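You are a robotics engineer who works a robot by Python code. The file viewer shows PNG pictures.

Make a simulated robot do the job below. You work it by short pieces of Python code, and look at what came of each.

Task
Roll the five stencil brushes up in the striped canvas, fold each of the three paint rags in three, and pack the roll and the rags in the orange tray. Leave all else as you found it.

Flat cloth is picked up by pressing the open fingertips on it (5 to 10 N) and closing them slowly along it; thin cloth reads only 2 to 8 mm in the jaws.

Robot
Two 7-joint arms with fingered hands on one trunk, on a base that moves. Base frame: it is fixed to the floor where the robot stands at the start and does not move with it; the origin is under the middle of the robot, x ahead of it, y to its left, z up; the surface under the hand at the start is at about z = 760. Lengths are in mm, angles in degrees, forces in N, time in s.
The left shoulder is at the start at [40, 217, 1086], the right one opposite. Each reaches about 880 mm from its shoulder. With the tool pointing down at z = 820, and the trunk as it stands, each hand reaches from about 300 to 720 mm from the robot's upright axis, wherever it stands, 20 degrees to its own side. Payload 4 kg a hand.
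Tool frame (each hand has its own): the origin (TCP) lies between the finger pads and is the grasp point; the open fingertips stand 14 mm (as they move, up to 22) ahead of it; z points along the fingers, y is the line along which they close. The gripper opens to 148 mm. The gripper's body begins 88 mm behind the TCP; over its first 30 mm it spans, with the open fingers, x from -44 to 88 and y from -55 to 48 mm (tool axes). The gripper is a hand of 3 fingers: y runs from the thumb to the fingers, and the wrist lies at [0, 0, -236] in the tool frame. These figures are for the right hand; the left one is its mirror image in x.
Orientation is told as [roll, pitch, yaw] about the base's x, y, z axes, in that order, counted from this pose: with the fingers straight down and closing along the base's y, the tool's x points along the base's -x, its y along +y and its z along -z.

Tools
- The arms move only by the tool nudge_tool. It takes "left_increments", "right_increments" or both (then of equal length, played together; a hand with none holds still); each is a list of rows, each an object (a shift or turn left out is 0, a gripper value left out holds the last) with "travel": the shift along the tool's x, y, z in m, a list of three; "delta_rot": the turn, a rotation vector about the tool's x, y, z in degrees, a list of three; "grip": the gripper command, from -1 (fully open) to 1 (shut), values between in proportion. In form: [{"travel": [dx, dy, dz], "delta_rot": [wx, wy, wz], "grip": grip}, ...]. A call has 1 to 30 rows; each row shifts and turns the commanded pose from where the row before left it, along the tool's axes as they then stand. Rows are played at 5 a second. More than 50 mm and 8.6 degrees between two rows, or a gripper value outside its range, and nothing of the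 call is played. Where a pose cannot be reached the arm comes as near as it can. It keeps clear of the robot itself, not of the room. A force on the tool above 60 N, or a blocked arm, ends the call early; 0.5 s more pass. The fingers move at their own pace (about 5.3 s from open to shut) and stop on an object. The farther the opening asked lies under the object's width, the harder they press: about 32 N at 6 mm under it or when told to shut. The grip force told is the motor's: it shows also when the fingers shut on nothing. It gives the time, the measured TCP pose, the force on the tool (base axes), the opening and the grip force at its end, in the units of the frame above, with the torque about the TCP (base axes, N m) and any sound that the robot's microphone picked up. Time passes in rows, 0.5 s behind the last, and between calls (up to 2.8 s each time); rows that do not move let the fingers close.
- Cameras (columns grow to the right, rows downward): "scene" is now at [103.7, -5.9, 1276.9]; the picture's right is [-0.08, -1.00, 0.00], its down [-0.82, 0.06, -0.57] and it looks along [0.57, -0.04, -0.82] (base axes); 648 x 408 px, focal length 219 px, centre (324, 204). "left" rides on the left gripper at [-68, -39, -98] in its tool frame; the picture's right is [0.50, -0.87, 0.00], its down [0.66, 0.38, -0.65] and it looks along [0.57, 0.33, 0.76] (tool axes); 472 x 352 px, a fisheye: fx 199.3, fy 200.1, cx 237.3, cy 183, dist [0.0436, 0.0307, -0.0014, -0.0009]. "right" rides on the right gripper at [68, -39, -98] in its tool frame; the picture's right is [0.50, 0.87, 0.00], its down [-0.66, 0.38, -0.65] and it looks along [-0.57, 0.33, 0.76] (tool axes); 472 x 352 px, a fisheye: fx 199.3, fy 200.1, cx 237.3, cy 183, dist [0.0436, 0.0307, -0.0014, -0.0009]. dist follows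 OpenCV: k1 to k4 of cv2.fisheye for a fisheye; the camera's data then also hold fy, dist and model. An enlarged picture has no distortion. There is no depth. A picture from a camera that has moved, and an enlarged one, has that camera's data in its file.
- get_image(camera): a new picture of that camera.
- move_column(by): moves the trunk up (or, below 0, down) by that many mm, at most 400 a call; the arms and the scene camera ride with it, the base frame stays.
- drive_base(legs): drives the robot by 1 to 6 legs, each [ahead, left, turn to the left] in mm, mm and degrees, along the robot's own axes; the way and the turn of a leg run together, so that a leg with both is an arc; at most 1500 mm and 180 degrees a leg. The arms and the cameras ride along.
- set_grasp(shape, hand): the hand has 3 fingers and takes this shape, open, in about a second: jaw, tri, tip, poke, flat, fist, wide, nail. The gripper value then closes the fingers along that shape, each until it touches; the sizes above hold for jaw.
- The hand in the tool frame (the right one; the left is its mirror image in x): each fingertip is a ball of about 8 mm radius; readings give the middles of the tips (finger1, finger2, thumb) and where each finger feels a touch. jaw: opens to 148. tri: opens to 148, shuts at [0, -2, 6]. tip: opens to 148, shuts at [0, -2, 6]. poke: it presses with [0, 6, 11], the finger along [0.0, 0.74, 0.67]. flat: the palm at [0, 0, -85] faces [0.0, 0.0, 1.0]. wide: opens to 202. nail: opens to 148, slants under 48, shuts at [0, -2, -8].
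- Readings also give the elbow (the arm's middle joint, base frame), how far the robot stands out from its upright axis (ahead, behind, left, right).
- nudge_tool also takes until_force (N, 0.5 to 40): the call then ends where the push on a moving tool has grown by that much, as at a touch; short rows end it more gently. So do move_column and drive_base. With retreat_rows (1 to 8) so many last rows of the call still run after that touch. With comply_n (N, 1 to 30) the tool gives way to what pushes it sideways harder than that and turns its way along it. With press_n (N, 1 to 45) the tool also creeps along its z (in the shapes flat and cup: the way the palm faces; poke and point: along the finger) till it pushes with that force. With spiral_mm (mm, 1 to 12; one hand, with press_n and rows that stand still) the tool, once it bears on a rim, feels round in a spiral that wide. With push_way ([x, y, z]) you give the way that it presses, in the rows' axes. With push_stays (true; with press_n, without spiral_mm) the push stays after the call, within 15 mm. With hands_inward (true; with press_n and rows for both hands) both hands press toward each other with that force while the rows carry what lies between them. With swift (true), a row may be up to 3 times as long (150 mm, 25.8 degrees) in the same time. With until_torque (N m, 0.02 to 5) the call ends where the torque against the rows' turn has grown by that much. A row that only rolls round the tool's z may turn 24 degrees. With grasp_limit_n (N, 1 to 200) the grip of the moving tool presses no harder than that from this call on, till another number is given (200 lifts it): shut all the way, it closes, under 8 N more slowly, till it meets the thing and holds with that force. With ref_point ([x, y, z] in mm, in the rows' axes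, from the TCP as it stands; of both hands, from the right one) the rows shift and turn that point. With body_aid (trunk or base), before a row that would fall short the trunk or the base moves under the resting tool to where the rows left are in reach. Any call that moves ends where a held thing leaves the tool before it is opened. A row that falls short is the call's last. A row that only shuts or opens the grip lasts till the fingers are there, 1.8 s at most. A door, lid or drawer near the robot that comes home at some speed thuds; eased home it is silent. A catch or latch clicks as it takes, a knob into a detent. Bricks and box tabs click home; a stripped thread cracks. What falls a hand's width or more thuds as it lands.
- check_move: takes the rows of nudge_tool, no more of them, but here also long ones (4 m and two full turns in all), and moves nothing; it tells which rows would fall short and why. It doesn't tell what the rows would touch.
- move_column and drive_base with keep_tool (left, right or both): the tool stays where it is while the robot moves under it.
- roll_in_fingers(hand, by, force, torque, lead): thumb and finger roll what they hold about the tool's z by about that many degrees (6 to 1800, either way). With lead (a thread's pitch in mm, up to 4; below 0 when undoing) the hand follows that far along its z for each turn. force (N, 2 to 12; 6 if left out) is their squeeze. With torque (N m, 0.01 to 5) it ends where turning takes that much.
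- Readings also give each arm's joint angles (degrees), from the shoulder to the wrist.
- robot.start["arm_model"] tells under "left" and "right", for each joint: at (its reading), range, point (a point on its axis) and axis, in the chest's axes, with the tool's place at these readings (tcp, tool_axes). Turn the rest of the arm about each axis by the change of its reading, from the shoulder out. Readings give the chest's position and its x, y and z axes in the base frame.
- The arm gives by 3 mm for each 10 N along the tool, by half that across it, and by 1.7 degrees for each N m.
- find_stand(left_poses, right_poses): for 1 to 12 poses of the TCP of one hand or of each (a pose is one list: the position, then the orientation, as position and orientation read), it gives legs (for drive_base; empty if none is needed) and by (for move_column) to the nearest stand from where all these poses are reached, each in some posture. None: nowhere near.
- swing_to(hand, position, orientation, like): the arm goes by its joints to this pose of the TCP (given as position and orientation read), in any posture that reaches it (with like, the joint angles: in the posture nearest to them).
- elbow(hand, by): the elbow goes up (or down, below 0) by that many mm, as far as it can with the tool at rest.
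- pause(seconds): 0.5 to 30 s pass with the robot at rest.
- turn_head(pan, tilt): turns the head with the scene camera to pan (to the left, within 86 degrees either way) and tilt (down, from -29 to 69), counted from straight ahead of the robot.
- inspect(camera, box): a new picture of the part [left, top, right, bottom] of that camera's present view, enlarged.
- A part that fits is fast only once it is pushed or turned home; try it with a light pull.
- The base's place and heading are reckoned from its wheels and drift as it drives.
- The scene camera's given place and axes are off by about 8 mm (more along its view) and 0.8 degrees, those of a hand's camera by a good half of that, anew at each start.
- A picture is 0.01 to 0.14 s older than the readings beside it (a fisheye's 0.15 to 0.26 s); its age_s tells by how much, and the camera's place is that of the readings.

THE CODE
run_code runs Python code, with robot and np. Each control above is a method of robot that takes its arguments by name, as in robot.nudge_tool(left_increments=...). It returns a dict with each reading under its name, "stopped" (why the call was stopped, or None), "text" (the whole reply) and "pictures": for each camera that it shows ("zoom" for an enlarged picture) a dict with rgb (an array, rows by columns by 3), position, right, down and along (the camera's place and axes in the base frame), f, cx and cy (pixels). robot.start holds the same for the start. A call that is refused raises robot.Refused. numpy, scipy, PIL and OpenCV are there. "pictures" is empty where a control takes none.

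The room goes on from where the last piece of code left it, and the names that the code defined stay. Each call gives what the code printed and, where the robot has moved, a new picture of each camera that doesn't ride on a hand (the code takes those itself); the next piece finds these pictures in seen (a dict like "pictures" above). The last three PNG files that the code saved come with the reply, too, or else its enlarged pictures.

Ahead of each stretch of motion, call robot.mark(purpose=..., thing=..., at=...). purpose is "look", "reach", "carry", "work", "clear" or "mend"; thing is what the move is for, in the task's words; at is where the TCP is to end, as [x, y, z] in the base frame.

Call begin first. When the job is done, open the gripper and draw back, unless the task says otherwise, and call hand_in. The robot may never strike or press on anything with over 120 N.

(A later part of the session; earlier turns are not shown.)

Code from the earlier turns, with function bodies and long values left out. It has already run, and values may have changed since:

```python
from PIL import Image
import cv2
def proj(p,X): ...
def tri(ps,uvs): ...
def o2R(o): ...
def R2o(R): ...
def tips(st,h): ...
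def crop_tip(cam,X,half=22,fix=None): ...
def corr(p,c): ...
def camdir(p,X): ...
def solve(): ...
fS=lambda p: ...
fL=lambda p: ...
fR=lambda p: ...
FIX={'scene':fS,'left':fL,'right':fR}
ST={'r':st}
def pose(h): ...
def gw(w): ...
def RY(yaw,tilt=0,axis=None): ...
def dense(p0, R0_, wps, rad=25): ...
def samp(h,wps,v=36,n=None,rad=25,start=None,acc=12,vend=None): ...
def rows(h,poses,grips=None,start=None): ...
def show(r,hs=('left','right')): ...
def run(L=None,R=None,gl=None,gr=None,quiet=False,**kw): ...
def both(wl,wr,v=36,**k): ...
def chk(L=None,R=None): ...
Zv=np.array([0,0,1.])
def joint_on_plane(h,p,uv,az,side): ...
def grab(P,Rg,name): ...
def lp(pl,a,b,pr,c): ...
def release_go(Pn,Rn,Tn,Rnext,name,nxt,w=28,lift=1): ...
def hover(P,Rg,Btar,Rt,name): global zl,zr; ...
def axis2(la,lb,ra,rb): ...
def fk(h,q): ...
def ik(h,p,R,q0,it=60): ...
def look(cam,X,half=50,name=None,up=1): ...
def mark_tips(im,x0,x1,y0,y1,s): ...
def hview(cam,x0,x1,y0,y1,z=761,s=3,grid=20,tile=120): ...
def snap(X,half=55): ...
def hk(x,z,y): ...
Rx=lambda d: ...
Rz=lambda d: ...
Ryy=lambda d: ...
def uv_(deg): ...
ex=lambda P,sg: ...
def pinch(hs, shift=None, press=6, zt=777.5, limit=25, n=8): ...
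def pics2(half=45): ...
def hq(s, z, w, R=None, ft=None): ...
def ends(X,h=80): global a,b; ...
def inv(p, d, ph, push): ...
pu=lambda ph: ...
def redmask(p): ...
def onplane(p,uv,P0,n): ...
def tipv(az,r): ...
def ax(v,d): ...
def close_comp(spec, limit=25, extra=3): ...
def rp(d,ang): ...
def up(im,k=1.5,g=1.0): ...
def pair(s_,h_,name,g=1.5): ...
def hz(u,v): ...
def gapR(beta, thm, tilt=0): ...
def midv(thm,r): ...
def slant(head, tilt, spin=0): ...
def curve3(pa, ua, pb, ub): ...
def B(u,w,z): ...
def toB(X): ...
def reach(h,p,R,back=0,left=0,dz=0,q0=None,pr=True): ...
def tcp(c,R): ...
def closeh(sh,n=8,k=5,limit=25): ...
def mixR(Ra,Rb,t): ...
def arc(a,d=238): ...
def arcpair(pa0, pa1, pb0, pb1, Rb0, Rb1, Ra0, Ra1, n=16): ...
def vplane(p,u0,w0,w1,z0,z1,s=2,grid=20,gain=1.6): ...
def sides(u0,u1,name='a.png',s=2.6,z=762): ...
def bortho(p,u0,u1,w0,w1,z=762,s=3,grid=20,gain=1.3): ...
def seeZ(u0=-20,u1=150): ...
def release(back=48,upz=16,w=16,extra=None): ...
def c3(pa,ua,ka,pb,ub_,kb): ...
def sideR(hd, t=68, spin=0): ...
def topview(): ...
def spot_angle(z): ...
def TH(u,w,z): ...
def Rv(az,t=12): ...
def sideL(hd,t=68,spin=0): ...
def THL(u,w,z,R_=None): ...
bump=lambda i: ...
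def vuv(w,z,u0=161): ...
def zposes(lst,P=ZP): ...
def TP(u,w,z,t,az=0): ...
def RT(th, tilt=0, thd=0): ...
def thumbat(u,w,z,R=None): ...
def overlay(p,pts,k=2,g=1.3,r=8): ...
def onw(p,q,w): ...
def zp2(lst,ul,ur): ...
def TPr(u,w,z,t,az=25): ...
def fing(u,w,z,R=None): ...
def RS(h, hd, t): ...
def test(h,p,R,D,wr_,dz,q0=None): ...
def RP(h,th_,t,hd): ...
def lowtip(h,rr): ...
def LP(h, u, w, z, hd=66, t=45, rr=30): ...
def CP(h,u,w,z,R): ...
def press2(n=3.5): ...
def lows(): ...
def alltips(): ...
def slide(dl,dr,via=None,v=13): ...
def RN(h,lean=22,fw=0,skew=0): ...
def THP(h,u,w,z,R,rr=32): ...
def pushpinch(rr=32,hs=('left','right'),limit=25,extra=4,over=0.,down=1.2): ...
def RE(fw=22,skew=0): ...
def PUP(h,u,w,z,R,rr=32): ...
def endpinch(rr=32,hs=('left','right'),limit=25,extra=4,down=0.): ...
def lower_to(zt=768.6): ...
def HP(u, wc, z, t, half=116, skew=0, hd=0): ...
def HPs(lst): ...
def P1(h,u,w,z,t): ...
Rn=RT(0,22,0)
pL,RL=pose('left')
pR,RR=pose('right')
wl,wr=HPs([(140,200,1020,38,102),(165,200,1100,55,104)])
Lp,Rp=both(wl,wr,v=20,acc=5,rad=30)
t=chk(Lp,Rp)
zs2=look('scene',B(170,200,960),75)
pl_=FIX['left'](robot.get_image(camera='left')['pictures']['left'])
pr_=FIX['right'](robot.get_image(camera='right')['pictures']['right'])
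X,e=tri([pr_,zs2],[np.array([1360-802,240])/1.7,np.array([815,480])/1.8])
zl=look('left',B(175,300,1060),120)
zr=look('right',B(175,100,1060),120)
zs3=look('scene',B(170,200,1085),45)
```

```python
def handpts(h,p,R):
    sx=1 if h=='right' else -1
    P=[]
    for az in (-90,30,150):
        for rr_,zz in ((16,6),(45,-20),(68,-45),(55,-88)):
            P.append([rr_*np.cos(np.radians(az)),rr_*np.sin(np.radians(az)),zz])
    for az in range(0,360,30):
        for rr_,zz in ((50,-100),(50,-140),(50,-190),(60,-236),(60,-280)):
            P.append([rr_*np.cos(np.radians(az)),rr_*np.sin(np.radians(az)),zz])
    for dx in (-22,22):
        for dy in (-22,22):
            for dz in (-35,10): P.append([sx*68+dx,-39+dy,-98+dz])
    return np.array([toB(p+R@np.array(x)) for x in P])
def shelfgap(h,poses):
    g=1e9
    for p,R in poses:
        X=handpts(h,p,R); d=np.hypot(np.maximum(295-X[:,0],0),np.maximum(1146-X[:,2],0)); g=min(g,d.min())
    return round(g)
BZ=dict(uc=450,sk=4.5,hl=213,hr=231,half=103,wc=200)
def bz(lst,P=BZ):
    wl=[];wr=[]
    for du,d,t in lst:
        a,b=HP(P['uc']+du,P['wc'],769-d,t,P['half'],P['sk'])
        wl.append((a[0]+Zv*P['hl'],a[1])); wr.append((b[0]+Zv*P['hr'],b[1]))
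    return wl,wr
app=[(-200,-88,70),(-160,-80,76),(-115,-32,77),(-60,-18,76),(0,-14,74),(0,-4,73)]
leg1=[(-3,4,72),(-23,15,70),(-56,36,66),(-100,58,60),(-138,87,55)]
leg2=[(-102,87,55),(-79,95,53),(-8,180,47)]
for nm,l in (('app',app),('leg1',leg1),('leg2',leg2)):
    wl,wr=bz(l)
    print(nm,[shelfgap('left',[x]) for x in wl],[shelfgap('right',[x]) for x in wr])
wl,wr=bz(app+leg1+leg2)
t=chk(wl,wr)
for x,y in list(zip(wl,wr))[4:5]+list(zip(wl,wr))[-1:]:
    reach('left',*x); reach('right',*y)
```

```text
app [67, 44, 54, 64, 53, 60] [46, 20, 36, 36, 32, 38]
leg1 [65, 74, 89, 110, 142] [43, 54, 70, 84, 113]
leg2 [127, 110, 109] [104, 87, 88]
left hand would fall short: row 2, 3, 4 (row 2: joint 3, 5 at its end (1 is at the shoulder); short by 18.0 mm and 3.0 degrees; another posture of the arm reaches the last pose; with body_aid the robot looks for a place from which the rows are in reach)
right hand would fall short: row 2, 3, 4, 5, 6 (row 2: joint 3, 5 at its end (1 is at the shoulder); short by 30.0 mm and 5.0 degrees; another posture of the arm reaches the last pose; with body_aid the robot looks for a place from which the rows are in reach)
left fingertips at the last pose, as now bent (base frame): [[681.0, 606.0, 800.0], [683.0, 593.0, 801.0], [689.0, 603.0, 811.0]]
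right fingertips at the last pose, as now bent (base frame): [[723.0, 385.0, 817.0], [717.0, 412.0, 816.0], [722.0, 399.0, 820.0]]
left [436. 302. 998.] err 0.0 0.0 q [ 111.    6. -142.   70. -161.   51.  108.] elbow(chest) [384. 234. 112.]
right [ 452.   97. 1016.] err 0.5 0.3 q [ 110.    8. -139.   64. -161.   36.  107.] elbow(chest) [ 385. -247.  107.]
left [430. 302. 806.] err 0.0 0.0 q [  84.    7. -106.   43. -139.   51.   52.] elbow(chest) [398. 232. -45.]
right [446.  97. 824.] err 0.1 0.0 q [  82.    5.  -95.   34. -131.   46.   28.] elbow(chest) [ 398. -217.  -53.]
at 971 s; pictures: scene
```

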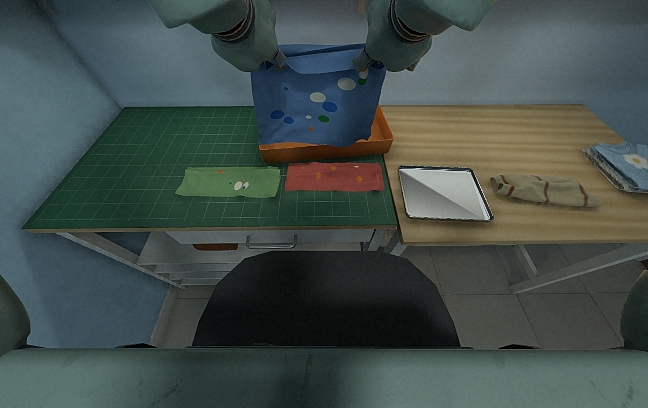

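```python
for tt in (62,66,70):
    app=[(-200,-84,tt-4),(-165,-74,tt),(-120,-24,tt),(-60,-14,tt),(0,-12,tt),(0,-4,tt)]
    wl,wr=bz(app)
    print(tt,[shelfgap('left',[x]) for x in wl],[shelfgap('right',[x]) for x in wr])
    chk(wl,wr)
app=[(-200,-84,68),(-165,-74,74),(-120,-28,75),(-60,-16,74),(0,-12,73),(0,-4,72)]
wl,wr=bz(app+leg1+leg2)
for dz in (0,-60,-120):
    print('dz',dz); q=None
    for y in wr: q,_,_=reach('right',*y,dz=dz,q0=q)
print([ (j['range']) for j in robot.start['arm_model']['right']['joints']] if 'joints' in robot.start['arm_model']['right'] else robot.start['arm_model']['right'])
```

```text
62 [58, 32, 52, 33, 16, 24] [37, 15, 24, 13, 0, 6]
every row is in reach
left fingertips at the last pose, as now bent (base frame): [[689.0, 607.0, 984.0], [691.0, 594.0, 984.0], [695.0, 603.0, 996.0]]
right fingertips at the last pose, as now bent (base frame): [[732.0, 387.0, 998.0], [726.0, 414.0, 998.0], [730.0, 401.0, 1002.0]]
66 [62, 38, 57, 42, 29, 36] [40, 21, 30, 20, 9, 17]
every row is in reach
left fingertips at the last pose, as now bent (base frame): [[689.0, 607.0, 984.0], [691.0, 594.0, 984.0], [694.0, 602.0, 996.0]]
right fingertips at the last pose, as now bent (base frame): [[732.0, 387.0, 998.0], [727.0, 414.0, 997.0], [731.0, 401.0, 1002.0]]
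70 [65, 44, 59, 52, 43, 50] [44, 24, 37, 27, 20, 28]
right hand would fall short: row 3, 4 (row 3: joint 3, 5 at its end (1 is at the shoulder); short by 45.0 mm and 1.0 degrees; another posture of the arm reaches the last pose; with body_aid the robot looks for a place from which the rows are in reach)
left fingertips at the last pose, as now bent (base frame): [[690.0, 607.0, 984.0], [692.0, 594.0, 984.0], [693.0, 602.0, 997.0]]
right fingertips at the last pose, as now bent (base frame): [[733.0, 387.0, 997.0], [727.0, 414.0, 997.0], [731.0, 401.0, 1001.0]]
dz 0
right [ 253.   97. 1086.] err 0.0 0.0 q [ 128.   25. -124.  116. -161.   73.   89.] elbow(chest) [ 312. -350.  201.]
right [ 287.   97. 1076.] err 6.3 4.1 q [ 136.   12. -143.  109. -161.   58.  112.] elbow(chest) [ 303. -277.  244.]
right [ 332.   97. 1030.] err 9.9 6.5 q [ 127.   10. -144.   97. -161.   54.  112.] elbow(chest) [ 338. -261.  203.]
right [ 392.   97. 1018.] err 5.7 3.7 q [ 120.    8. -144.   82. -161.   45.  112.] elbow(chest) [ 363. -252.  161.]
right [ 452.   97. 1014.] err 0.0 0.0 q [ 111.    6. -143.   64. -160.   34.  111.] elbow(chest) [ 383. -239.  114.]
right [ 452.   97. 1006.] err 0.0 0.0 q [ 111.    6. -143.   64. -158.   34.  110.] elbow(chest) [ 384. -237.  111.]
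right [449.  97. 998.] err 0.0 0.0 q [ 110.    6. -143.   65. -160.   35.  111.] elbow(chest) [ 385. -239.  108.]
right [429.  97. 987.] err 0.0 0.0 q [ 112.    8. -143.   71. -161.   38.  111.] elbow(chest) [ 381. -249.  117.]
right [397.  97. 966.] err 0.0 0.0 q [ 115.    9. -144.   80. -160.   42.  111.] elbow(chest) [ 375. -257.  131.]
right [353.  97. 945.] err 0.0 0.0 q [ 118.   10. -144.   90. -156.   44.  109.] elbow(chest) [ 367. -266.  148.]
right [315.  97. 916.] err 0.0 0.0 q [ 118.   11. -144.   97. -155.   47.  108.] elbow(chest) [ 365. -272.  151.]
right [351.  97. 916.] err 0.0 0.0 q [ 115.   10. -144.   87. -148.   41.  104.] elbow(chest) [ 373. -262.  136.]
right [374.  97. 909.] err 0.0 0.0 q [ 113.    8. -144.   78. -138.   35.   95.] elbow(chest) [ 379. -252.  122.]
right [446.  97. 824.] err 0.1 0.0 q [  89.    2. -124.   34. -104.   35.   36.] elbow(chest) [ 401. -207.  -22.]
dz -60
right [ 253.   97. 1086.] err 0.0 0.0 q [ 121.   31. -102.  112. -157.   84.   64.] elbow(chest) [ 321. -378.  164.]
right [ 287.   97. 1076.] err 0.0 0.0 q [ 132.   23. -128.  108. -161.   66.   93.] elbow(chest) [ 303. -336.  221.]
right [ 332.   97. 1030.] err 3.8 2.5 q [ 132.   13. -142.   99. -161.   53.  110.] elbow(chest) [ 319. -279.  224.]
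right [ 392.   97. 1018.] err 0.1 0.1 q [ 123.   12. -140.   84. -161.   45.  107.] elbow(chest) [ 349. -273.  181.]
right [ 452.   97. 1014.] err 0.0 0.0 q [ 117.    7. -141.   63. -146.   31.  100.] elbow(chest) [ 371. -240.  145.]
right [ 452.   97. 1006.] err 0.0 0.0 q [ 116.    6. -142.   63. -145.   31.   99.] elbow(chest) [ 372. -239.  143.]
right [449.  97. 998.] err 0.0 0.0 q [ 116.    7. -141.   64. -148.   32.  100.] elbow(chest) [ 373. -242.  140.]
right [429.  97. 987.] err 0.0 0.0 q [ 118.    8. -141.   71. -149.   35.  101.] elbow(chest) [ 368. -251.  151.]
right [397.  97. 966.] err 0.0 0.0 q [ 120.   10. -142.   80. -149.   39.  102.] elbow(chest) [ 359. -261.  166.]
right [353.  97. 945.] err 0.0 0.0 q [ 124.   11. -143.   89. -145.   41.  102.] elbow(chest) [ 347. -267.  186.]
right [315.  97. 916.] err 0.0 0.0 q [ 126.   11. -144.   97. -144.   43.  102.] elbow(chest) [ 342. -272.  193.]
right [351.  97. 916.] err 0.0 0.0 q [ 122.   10. -144.   87. -136.   38.   96.] elbow(chest) [ 354. -262.  176.]
right [374.  97. 909.] err 0.0 0.0 q [ 119.    8. -144.   78. -124.   34.   85.] elbow(chest) [ 363. -252.  160.]
right [446.  97. 824.] err 0.0 0.0 q [  97.    3. -128.   40.  -99.   38.   36.] elbow(chest) [ 401. -215.   26.]
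dz -120
right [ 253.   97. 1086.] err 0.0 0.0 q [ 125.   30.  -99.  106. -149.   84.   57.] elbow(chest) [ 308. -373.  190.]
right [ 287.   97. 1076.] err 0.0 0.0 q [ 120.   29. -100.  104. -159.   80.   62.] elbow(chest) [ 324. -369.  166.]
right [ 332.   97. 1030.] err 0.0 0.0 q [ 121.   25. -113.   97. -161.   67.   75.] elbow(chest) [ 335. -348.  166.]
right [ 392.   97. 1018.] err 0.0 0.0 q [ 115.   21. -112.   81. -155.   57.   71.] elbow(chest) [ 357. -321.  141.]
right [ 452.   97. 1014.] err 0.0 0.0 q [ 110.   14. -109.   60. -143.   46.   60.] elbow(chest) [ 378. -277.  115.]
right [ 452.   97. 1006.] err 0.0 0.0 q [ 109.   14. -110.   59. -142.   46.   59.] elbow(chest) [ 379. -277.  113.]
right [449.  97. 998.] err 0.0 0.0 q [ 109.   14. -110.   61. -145.   46.   61.] elbow(chest) [ 379. -281.  110.]
right [429.  97. 987.] err 0.0 0.0 q [ 110.   17. -111.   68. -146.   50.   63.] elbow(chest) [ 374. -295.  117.]
right [397.  97. 966.] err 0.0 0.0 q [ 112.   20. -112.   78. -146.   55.   64.] elbow(chest) [ 366. -313.  126.]
right [353.  97. 945.] err 0.0 0.0 q [ 115.   22. -114.   87. -143.   61.   64.] elbow(chest) [ 355. -329.  140.]
right [315.  97. 916.] err 0.0 0.0 q [ 116.   24. -115.   95. -141.   65.   66.] elbow(chest) [ 349. -340.  144.]
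right [351.  97. 916.] err 0.0 0.0 q [ 114.   21. -114.   85. -137.   61.   60.] elbow(chest) [ 360. -324.  132.]
right [374.  97. 909.] err 0.0 0.0 q [ 111.   19. -113.   77. -131.   58.   54.] elbow(chest) [ 369. -308.  121.]
right [446.  97. 824.] err 0.0 0.0 q [  96.    7. -106.   41. -116.   53.   26.] elbow(chest) [ 400. -231.   35.]
{'at': [98.84, 37.93, -81.21, 105.69, -124.52, 127.0, 114.28], 'range': [[-66.0, 170.0], [-23.0, 147.0], [-147.0, 147.0], [2.0, 144.0], [-164.0, 164.0], [-164.0, 164.0], [-172.0, 172.0]], 'point': [[35.2, -146.6, 1.0], [35.2, -216.7, 0.9], [120.5, -284.1, 14.6], [336.9, -417.8, 53.9], [394.7, -347.8, 77.6], [459.6, -174.7, 116.2], [460.0, -174.6, 61.2]], 'axis': [[0.0, -1.0, -0.0002], [0.1581, 0.0002, -0.9874], [0.7788, -0.6148, 0.1246], [-0.249, -0.1207, 0.9609], [0.3436, 0.9166, 0.2042], [-0.352, 0.7896, -0.5027], [0.008, 0.0004, -1.0]], 'slides': [False, False, False, False, False, False, False], 'tcp': [461.5, -174.6, -119.5], 'tool_axes': [[-1.0, 0.0, -0.008], [0.0, 1.0, 0.0004], [0.008, 0.0004, -1.0]]}
at 971 s; pictures: scene
```

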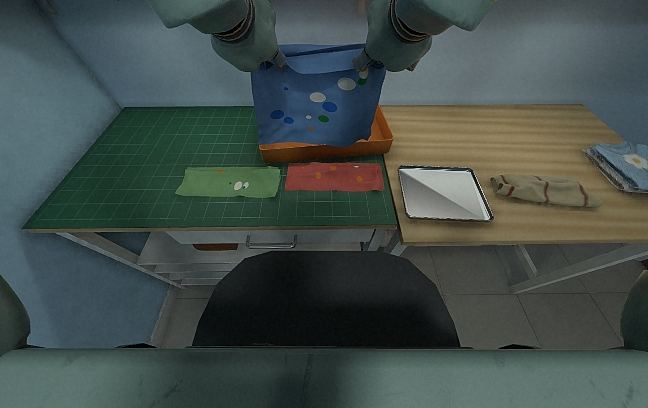

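```python
ims=[]
for p in (pl_,pr_):
    im=up(p['rgb'],1.7,1.3).copy()
    for (u_,z_,col) in ((295,1146,(255,0,0)),(295,1136,(0,255,0))):
        for w_ in range(-200,620,20):
            uv=proj(p,B(u_,w_,z_))[0]*1.7
            if 0<uv[0]<im.shape[1] and 0<uv[1]<im.shape[0]: cv2.circle(im,(int(uv[0]),int(uv[1])),2,col,-1)
    ims.append(im)
Image.fromarray(np.hstack(ims)).save('a.png')
app=[(-205,-84,61),(-170,-70,65),(-125,-22,65),(-60,-12,67),(0,-9,70),(0,-3,70)]
wl,wr=bz(app)
Lp,Rp=both(wl,wr,v=18,acc=4,rad=20)
print(len(Lp),shelfgap('left',Lp),shelfgap('right',Rp)); t=chk(Lp,Rp)
```

```text
23 37 14
every row is in reach
left fingertips at the last pose, as now bent (base frame): [[690.0, 607.0, 982.0], [692.0, 594.0, 983.0], [694.0, 602.0, 995.0]]
right fingertips at the last pose, as now bent (base frame): [[733.0, 387.0, 997.0], [727.0, 414.0, 996.0], [731.0, 400.0, 1000.0]]
at 971 s; pictures: scene, a.png
```

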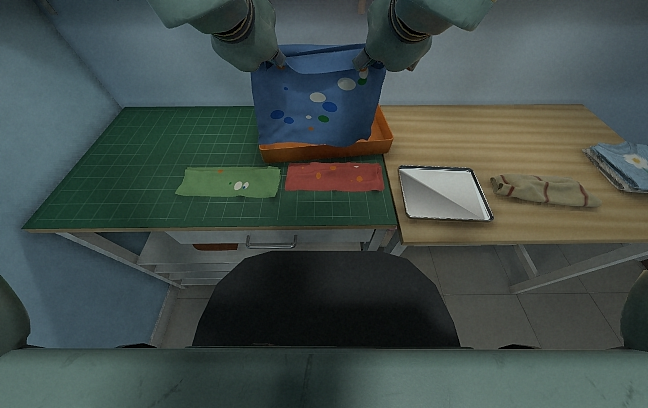

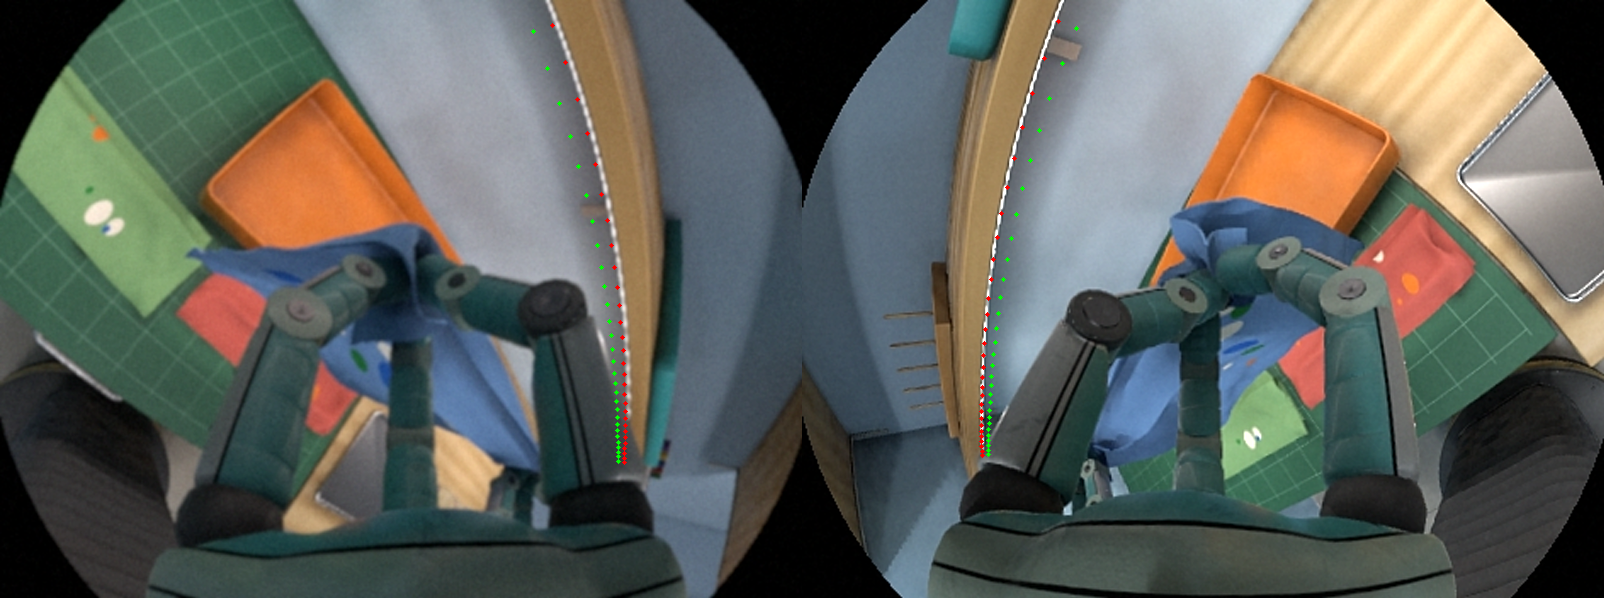

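```python
for p,R in Rp:
    X=handpts('right',p,R); d=np.hypot(np.maximum(295-X[:,0],0),np.maximum(1146-X[:,2],0)); i=d.argmin()
    print(toB(p).round(),i,round(d.min()),X[i].round(), 'cam',round(d[72:].min()))
```

```text
[ 162.   96. 1103.] 0 124 [ 176.   96. 1113.] cam 170
[ 168.   96. 1102.] 0 118 [ 182.   96. 1112.] cam 165
[ 177.   96. 1100.] 1 109 [ 186.   97. 1149.] cam 156
[ 191.   97. 1098.] 1 97 [ 198.   97. 1147.] cam 143
[ 208.   97. 1095.] 1 81 [ 214.   97. 1143.] cam 126
[ 225.   97. 1091.] 1 65 [ 231.   97. 1140.] cam 110
[ 242.   97. 1088.] 1 49 [ 247.   97. 1137.] cam 93
[ 259.   97. 1082.] 1 36 [ 262.   97. 1131.] cam 79
[ 274.   97. 1075.] 1 29 [ 276.   97. 1125.] cam 66
[ 288.   97. 1066.] 2 19 [ 276.   96. 1146.] cam 53
[ 301.   97. 1053.] 2 14 [ 289.   96. 1134.] cam 41
[ 313.   97. 1040.] 2 25 [ 301.   96. 1121.] cam 32
[ 326.   97. 1029.] 77 29 [ 279.    3. 1122.] cam 29
[ 341.   97. 1023.] 77 31 [ 293.    3. 1115.] cam 31
[ 358.   97. 1020.] 76 31 [ 269.   -0. 1130.] cam 31
[ 375.   97. 1017.] 76 22 [ 285.   -0. 1126.] cam 22
[ 393.   97. 1015.] 72 23 [ 298.   43. 1123.] cam 23
[ 410.   97. 1013.] 72 26 [ 314.   43. 1120.] cam 26
[ 427.   97. 1012.] 72 29 [ 329.   43. 1117.] cam 29
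[ 441.   97. 1012.] 59 25 [ 281.   84. 1125.] cam 30
[ 451.   97. 1011.] 59 23 [ 290.   84. 1123.] cam 32
[ 452.   97. 1007.] 59 27 [ 292.   84. 1119.] cam 36
[ 452.   97. 1005.] 59 29 [ 292.   84. 1117.] cam 38
at 971 s; pictures: none, as the robot has not moved
```

```python
app=[(-218,-81,61),(-184,-71,65),(-140,-20,65),(-60,-10,67),(0,-9,70),(0,-6,70)]
wl,wr=bz(app)
Lp,Rp=both(wl,wr,v=17,acc=4,rad=18,vend=1.6)
print(len(Lp),shelfgap('left',Lp),shelfgap('right',Rp)); t=chk(Lp,Rp)
robot.mark(purpose='carry',thing='blue paint rag',at=[float(x) for x in wl[-1][0]])
if 'every row' in t:
    r=run(Lp,Rp); alltips()
zs2=look('scene',B(440,200,860),48)
Image.fromarray(up(zs2['rgb'],1.8,1.7)).save('c.png')
zl=look('left',B(450,310,790),75); zr=look('right',B(460,90,790),75)
Image.fromarray(np.hstack([up(zl['rgb'],1.7,1.5),up(zr['rgb'],1.7,1.5)])).save('a.png')
```

```text
24 46 23
every row is in reach
left fingertips at the last pose, as now bent (base frame): [[690.0, 606.0, 986.0], [691.0, 594.0, 986.0], [693.0, 602.0, 999.0]]
right fingertips at the last pose, as now bent (base frame): [[732.0, 387.0, 999.0], [727.0, 414.0, 999.0], [731.0, 401.0, 1003.0]]
left [686.0, 599.6, 991.2] [-70.2, -0.2, 102.7] F [-3.2, -2.9, -3.9] w 1.8 gf 25.4 tips [[-5.2, 2.1, 7.2], [7.9, 3.5, 5.7], [0.2, -10.6, 4.9]]
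right [731.0, 399.9, 1008.6] [-69.9, 0.1, 102.8] F [0.9, -3.8, 3.4] w 8.8 gf 25.5 tips [[14.1, 9.2, 1.9], [-13.8, 9.8, 4.0], [0.1, 5.2, 1.7]]
 t 976.3 stopped None {"left joints allow a turn about the tool's z of": [280.0, -90.0], "right joints allow a turn about the tool's z of": [110.0, -280.0]}
left [[443.0, 306.0, 987.0], [442.0, 293.0, 986.0], [445.0, 301.0, 1000.0]]
right [[452.0, 82.0, 999.0], [452.0, 110.0, 998.0], [453.0, 96.0, 1003.0]]
at 977 s; pictures: scene, c.png, a.png
```

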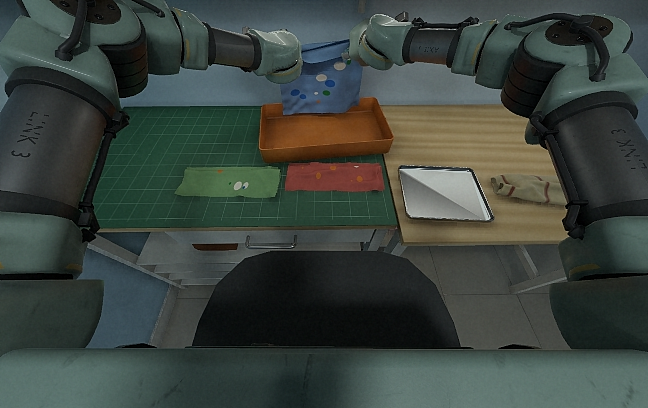

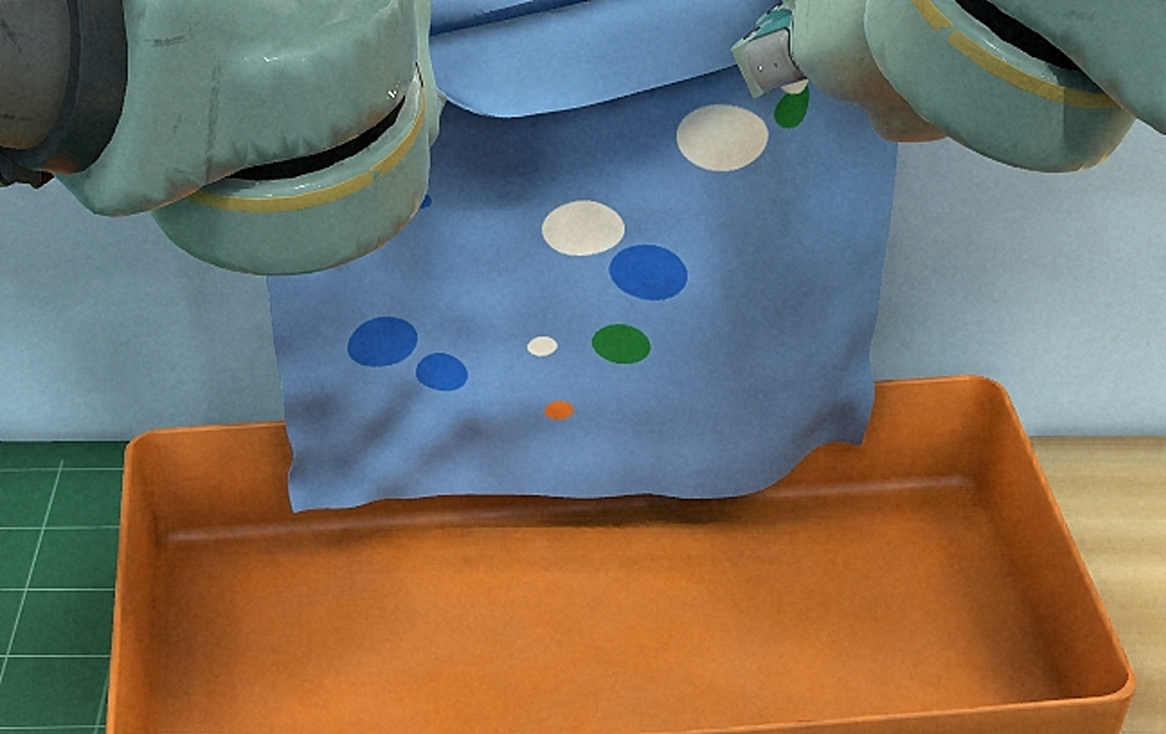

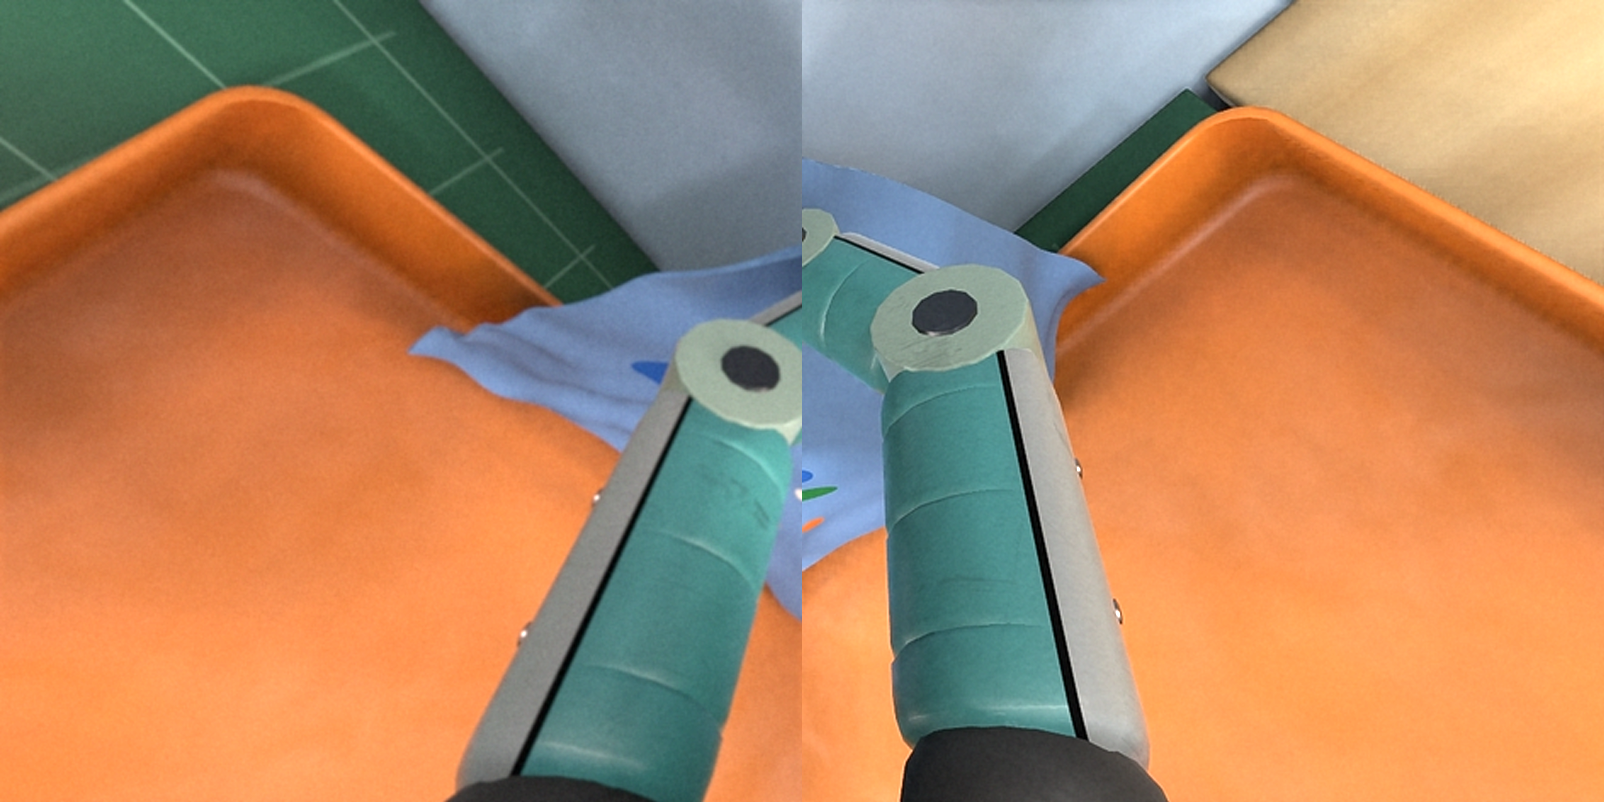

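```python
X,e=tri([zl,zs2],[np.array([408,351])/1.7,np.array([294,513])/1.8]); print('BL',toB(X).round(),e)
X,e=tri([zr,zs2],[np.array([1105-802,281])/1.7,np.array([862,445])/1.8]); print('BR',toB(X).round(),e)
sc=[(294,513),(340,507),(385,499),(450,495),(550,498),(650,495),(740,496),(780,479),(815,446),(862,445)]
E=c3(zl,[(470,378),(520,402),(570,422),(615,455)],1.7,zs2,sc,1.8)
E=c3(zr,[(805-802,570),(840-802,545),(880-802,528)],1.7,zs2,sc,1.8)
```

```text
BL [441. 340. 789.] [array([-1.7, -0.7]), array([ 0.9, -0.4])]
BR [494.  65. 789.] [array([ 2.2, -0.6]), array([-1.3, -0.6])]
[[448.0, 320.0, 787.0], [453.0, 303.0, 787.0], [461.0, 284.0, 783.0], [463.0, 262.0, 783.0]]
[[462.0, 264.0, 784.0], [464.0, 238.0, 781.0], [461.0, 210.0, 783.0]]
at 977 s; pictures: none, as the robot has not moved
```

```python
def bz2(lst):
    wl=[];wr=[]
    for du,d,t in lst:
        k=np.clip((70-t)/15,0,1); P=dict(BZ,hl=205+8*k,hr=219+12*k)
        a,b=bz([(du,d+2,t)],P); wl+=a; wr+=b
    return wl,wr
leg1=[(0,-6,70),(-2,4,69),(-20,17,67),(-52,39,63),(-92,62,59),(-126,90,55)]
wl,wr=bz2(leg1)
Lp,Rp=both(wl,wr,v=12,acc=3,rad=8)
print(len(Lp),shelfgap('left',Lp),shelfgap('right',Rp)); t=chk(Lp,Rp)
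robot.mark(purpose='work',thing='blue paint rag',at=[float(x) for x in wl[-1][0]])
if 'every row' in t:
    r=run(Lp,Rp); alltips()
zs2=look('scene',B(400,200,810),42)
Image.fromarray(up(zs2['rgb'],1.8,1.7)).save('c.png')
zl=look('left',B(400,330,780),85); zr=look('right',B(410,70,780),85)
Image.fromarray(np.hstack([up(zl['rgb'],1.7,1.5),up(zr['rgb'],1.7,1.5)])).save('a.png')
Image.fromarray(np.hstack([bortho(zl,300,510,270,410,z=765,s=4,gain=1.4),bortho(zr,300,510,-10,130,z=765,s=4,gain=1.4)])).save('b.png')
```

```text
18 49 27
every row is in reach
left fingertips at the last pose, as now bent (base frame): [[563.0, 590.0, 887.0], [565.0, 577.0, 887.0], [570.0, 586.0, 899.0]]
right fingertips at the last pose, as now bent (base frame): [[606.0, 368.0, 903.0], [601.0, 396.0, 902.0], [605.0, 383.0, 906.0]]
left [560.6, 583.9, 893.4] [-54.9, -0.1, 102.5] F [-1.8, -2.0, -3.7] w 1.8 gf 24.7 tips [[-5.2, 2.1, 7.2], [7.9, 3.5, 5.7], [0.2, -10.6, 4.9]]
right [606.4, 382.5, 911.0] [-55.3, -0.1, 102.9] F [0.7, -1.9, 2.7] w 8.8 gf 25.2 tips [[14.1, 9.2, 1.9], [-13.8, 9.8, 4.0], [0.1, 5.2, 1.7]]
 t 980.7 stopped None {"left joints allow a turn about the tool's z of": [280.0, -90.0], "right joints allow a turn about the tool's z of": [110.0, -280.0]}
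left [[315.0, 308.0, 888.0], [314.0, 295.0, 887.0], [321.0, 303.0, 899.0]]
right [[324.0, 83.0, 902.0], [324.0, 111.0, 901.0], [325.0, 97.0, 906.0]]
at 981 s; pictures: scene, c.png, a.png, b.png
```

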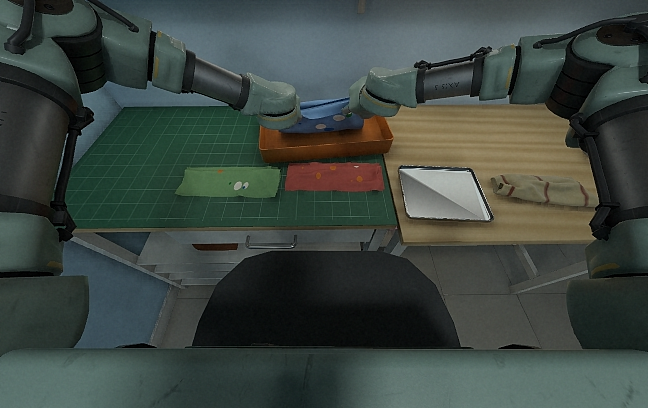

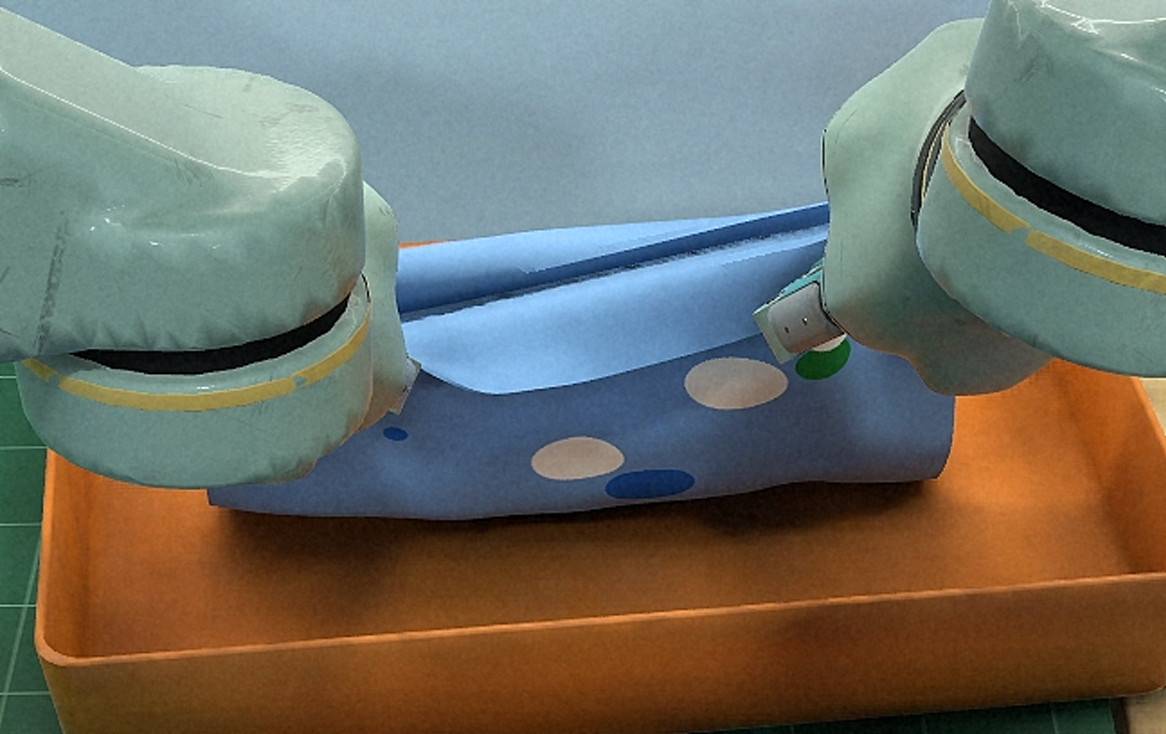

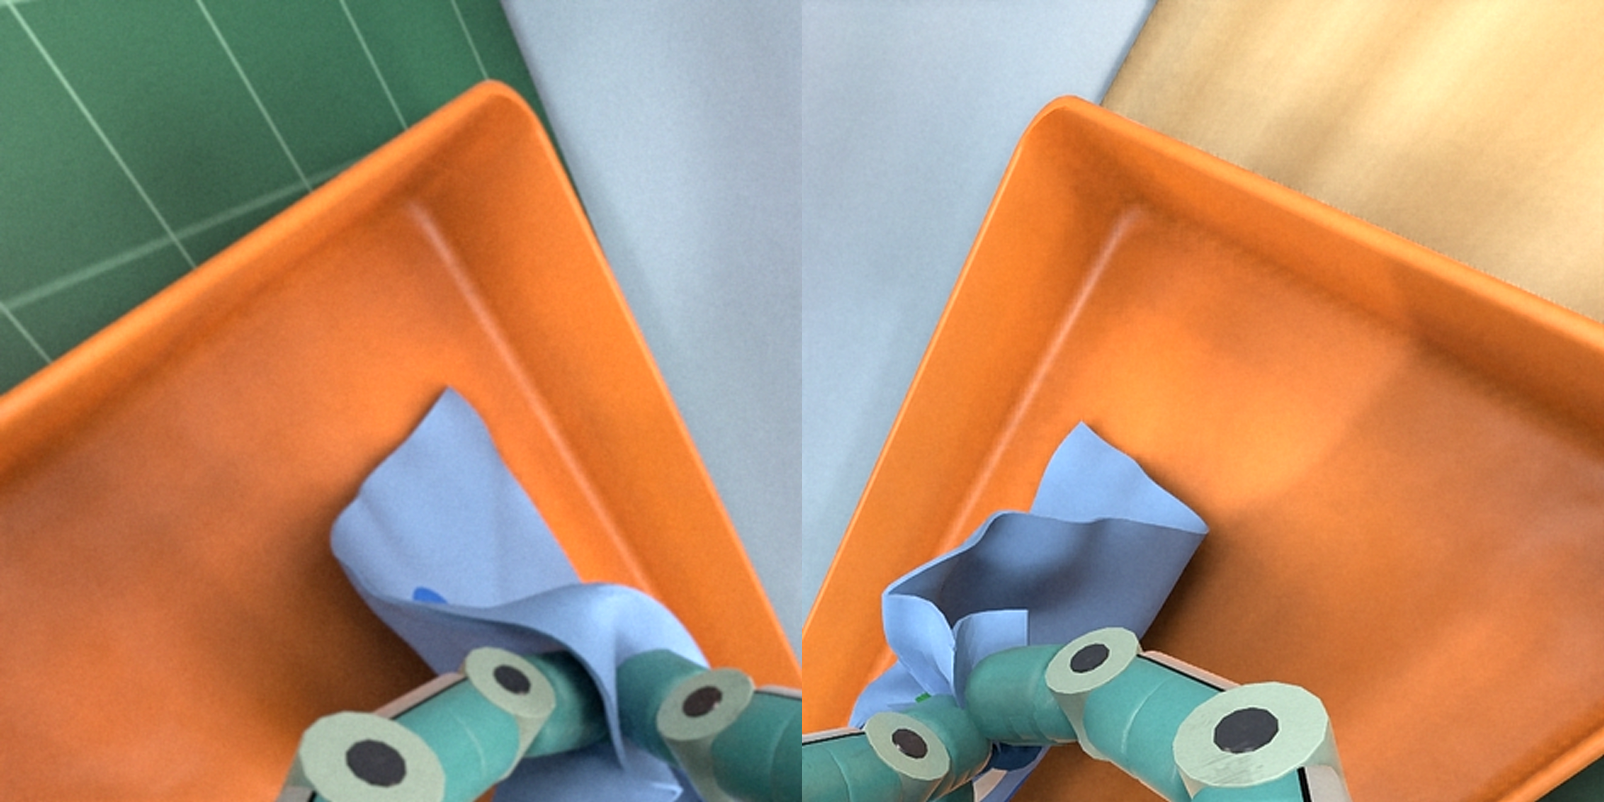

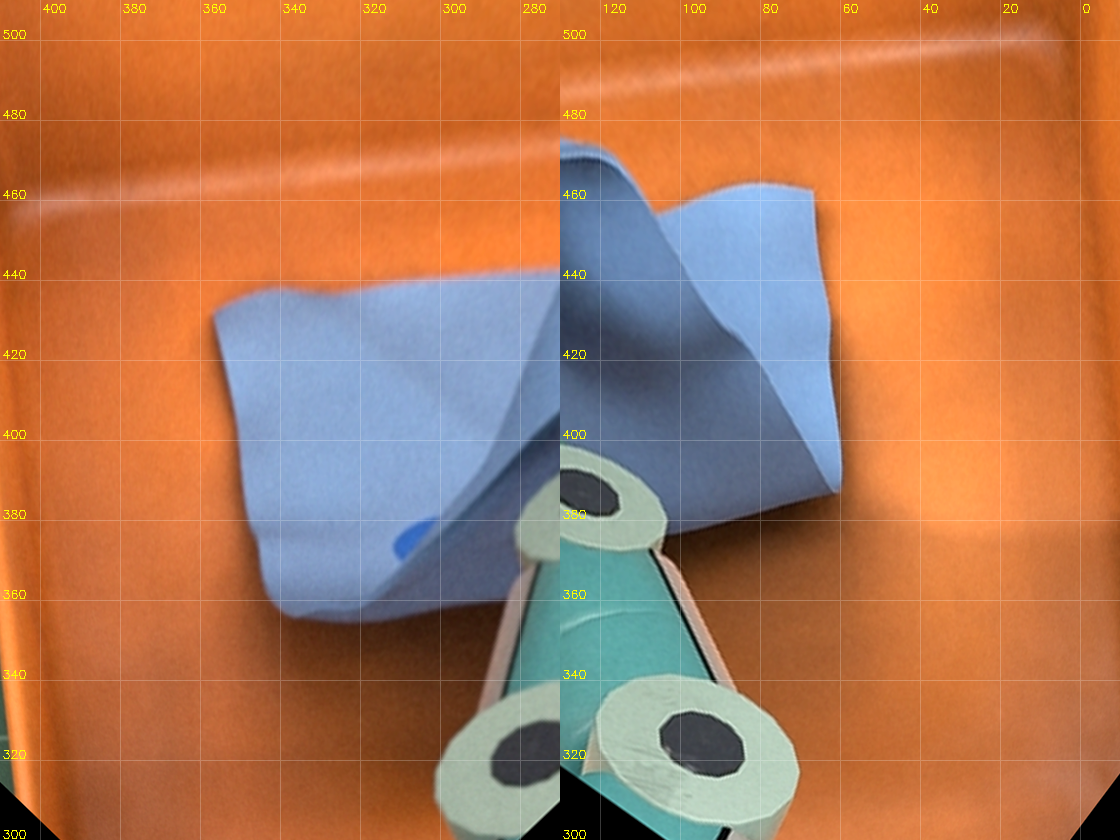

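```python
def PT(u,w,z,t,sk=5.5):
    R=RT(sk,t,sk); return (B(u,w,z)-6*R[:,2],R)
wl=[PT(342,304,890,55),PT(364,305,882,54),PT(402,308,841,50),PT(420,309,803,46)]
wr=[PT(360,99,907,55),PT(385,101,899,54),PT(429,104,853,51),PT(450,106,819,49)]
Lp,Rp=both(wl,wr,v=12,acc=3,rad=12)
print(len(Lp),shelfgap('left',Lp),shelfgap('right',Rp)); t=chk(Lp,Rp)
robot.mark(purpose='work',thing='blue paint rag',at=[float(x) for x in wl[-1][0]])
def seeT(u0=300,u1=510,zc=770):
    zs=look('scene',B(400,200,800),42)
    Image.fromarray(up(zs['rgb'],1.8,1.7)).save('c.png')
    a=look('left',B(390,330,780),110); b=look('right',B(415,80,780),110)
    Image.fromarray(np.hstack([up(a['rgb'],1.7,1.4),up(b['rgb'],1.7,1.4)])).save('a.png')
    Image.fromarray(np.hstack([bortho(a,u0,u1,250,400,z=zc,s=4,gain=1.4),bortho(b,u0,u1,10,160,z=zc,s=4,gain=1.4)])).save('b.png')
    return zs,a,b
if 'every row' in t:
    r=run(Lp,Rp); alltips()
zs2,zl,zr=seeT()
```

```text
18 104 84
every row is in reach
left fingertips at the last pose, as now bent (base frame): [[665.0, 611.0, 800.0], [667.0, 598.0, 801.0], [673.0, 608.0, 811.0]]
right fingertips at the last pose, as now bent (base frame): [[721.0, 394.0, 815.0], [715.0, 421.0, 814.0], [720.0, 408.0, 818.0]]
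left [663.3, 605.0, 807.4] [-46.3, 0.3, 104.1] F [-1.0, -1.8, -2.6] w 1.8 gf 24.8 tips [[-5.2, 2.1, 7.2], [7.9, 3.5, 5.7], [0.2, -10.6, 4.9]]
right [722.1, 408.4, 823.1] [-49.0, 0.2, 104.0] F [0.5, -2.1, 2.6] w 8.6 gf 24.4 tips [[14.1, 9.2, 1.9], [-13.8, 9.8, 4.0], [0.1, 5.2, 1.7]]
 t 985.5 stopped None {"left joints allow a turn about the tool's z of": [240.0, -130.0], "right joints allow a turn about the tool's z of": [150.0, -220.0]}
left [[419.0, 314.0, 801.0], [418.0, 301.0, 801.0], [426.0, 310.0, 812.0]]
right [[442.0, 91.0, 815.0], [440.0, 119.0, 813.0], [443.0, 106.0, 818.0]]
at 986 s; pictures: scene, c.png, a.png, b.png
```

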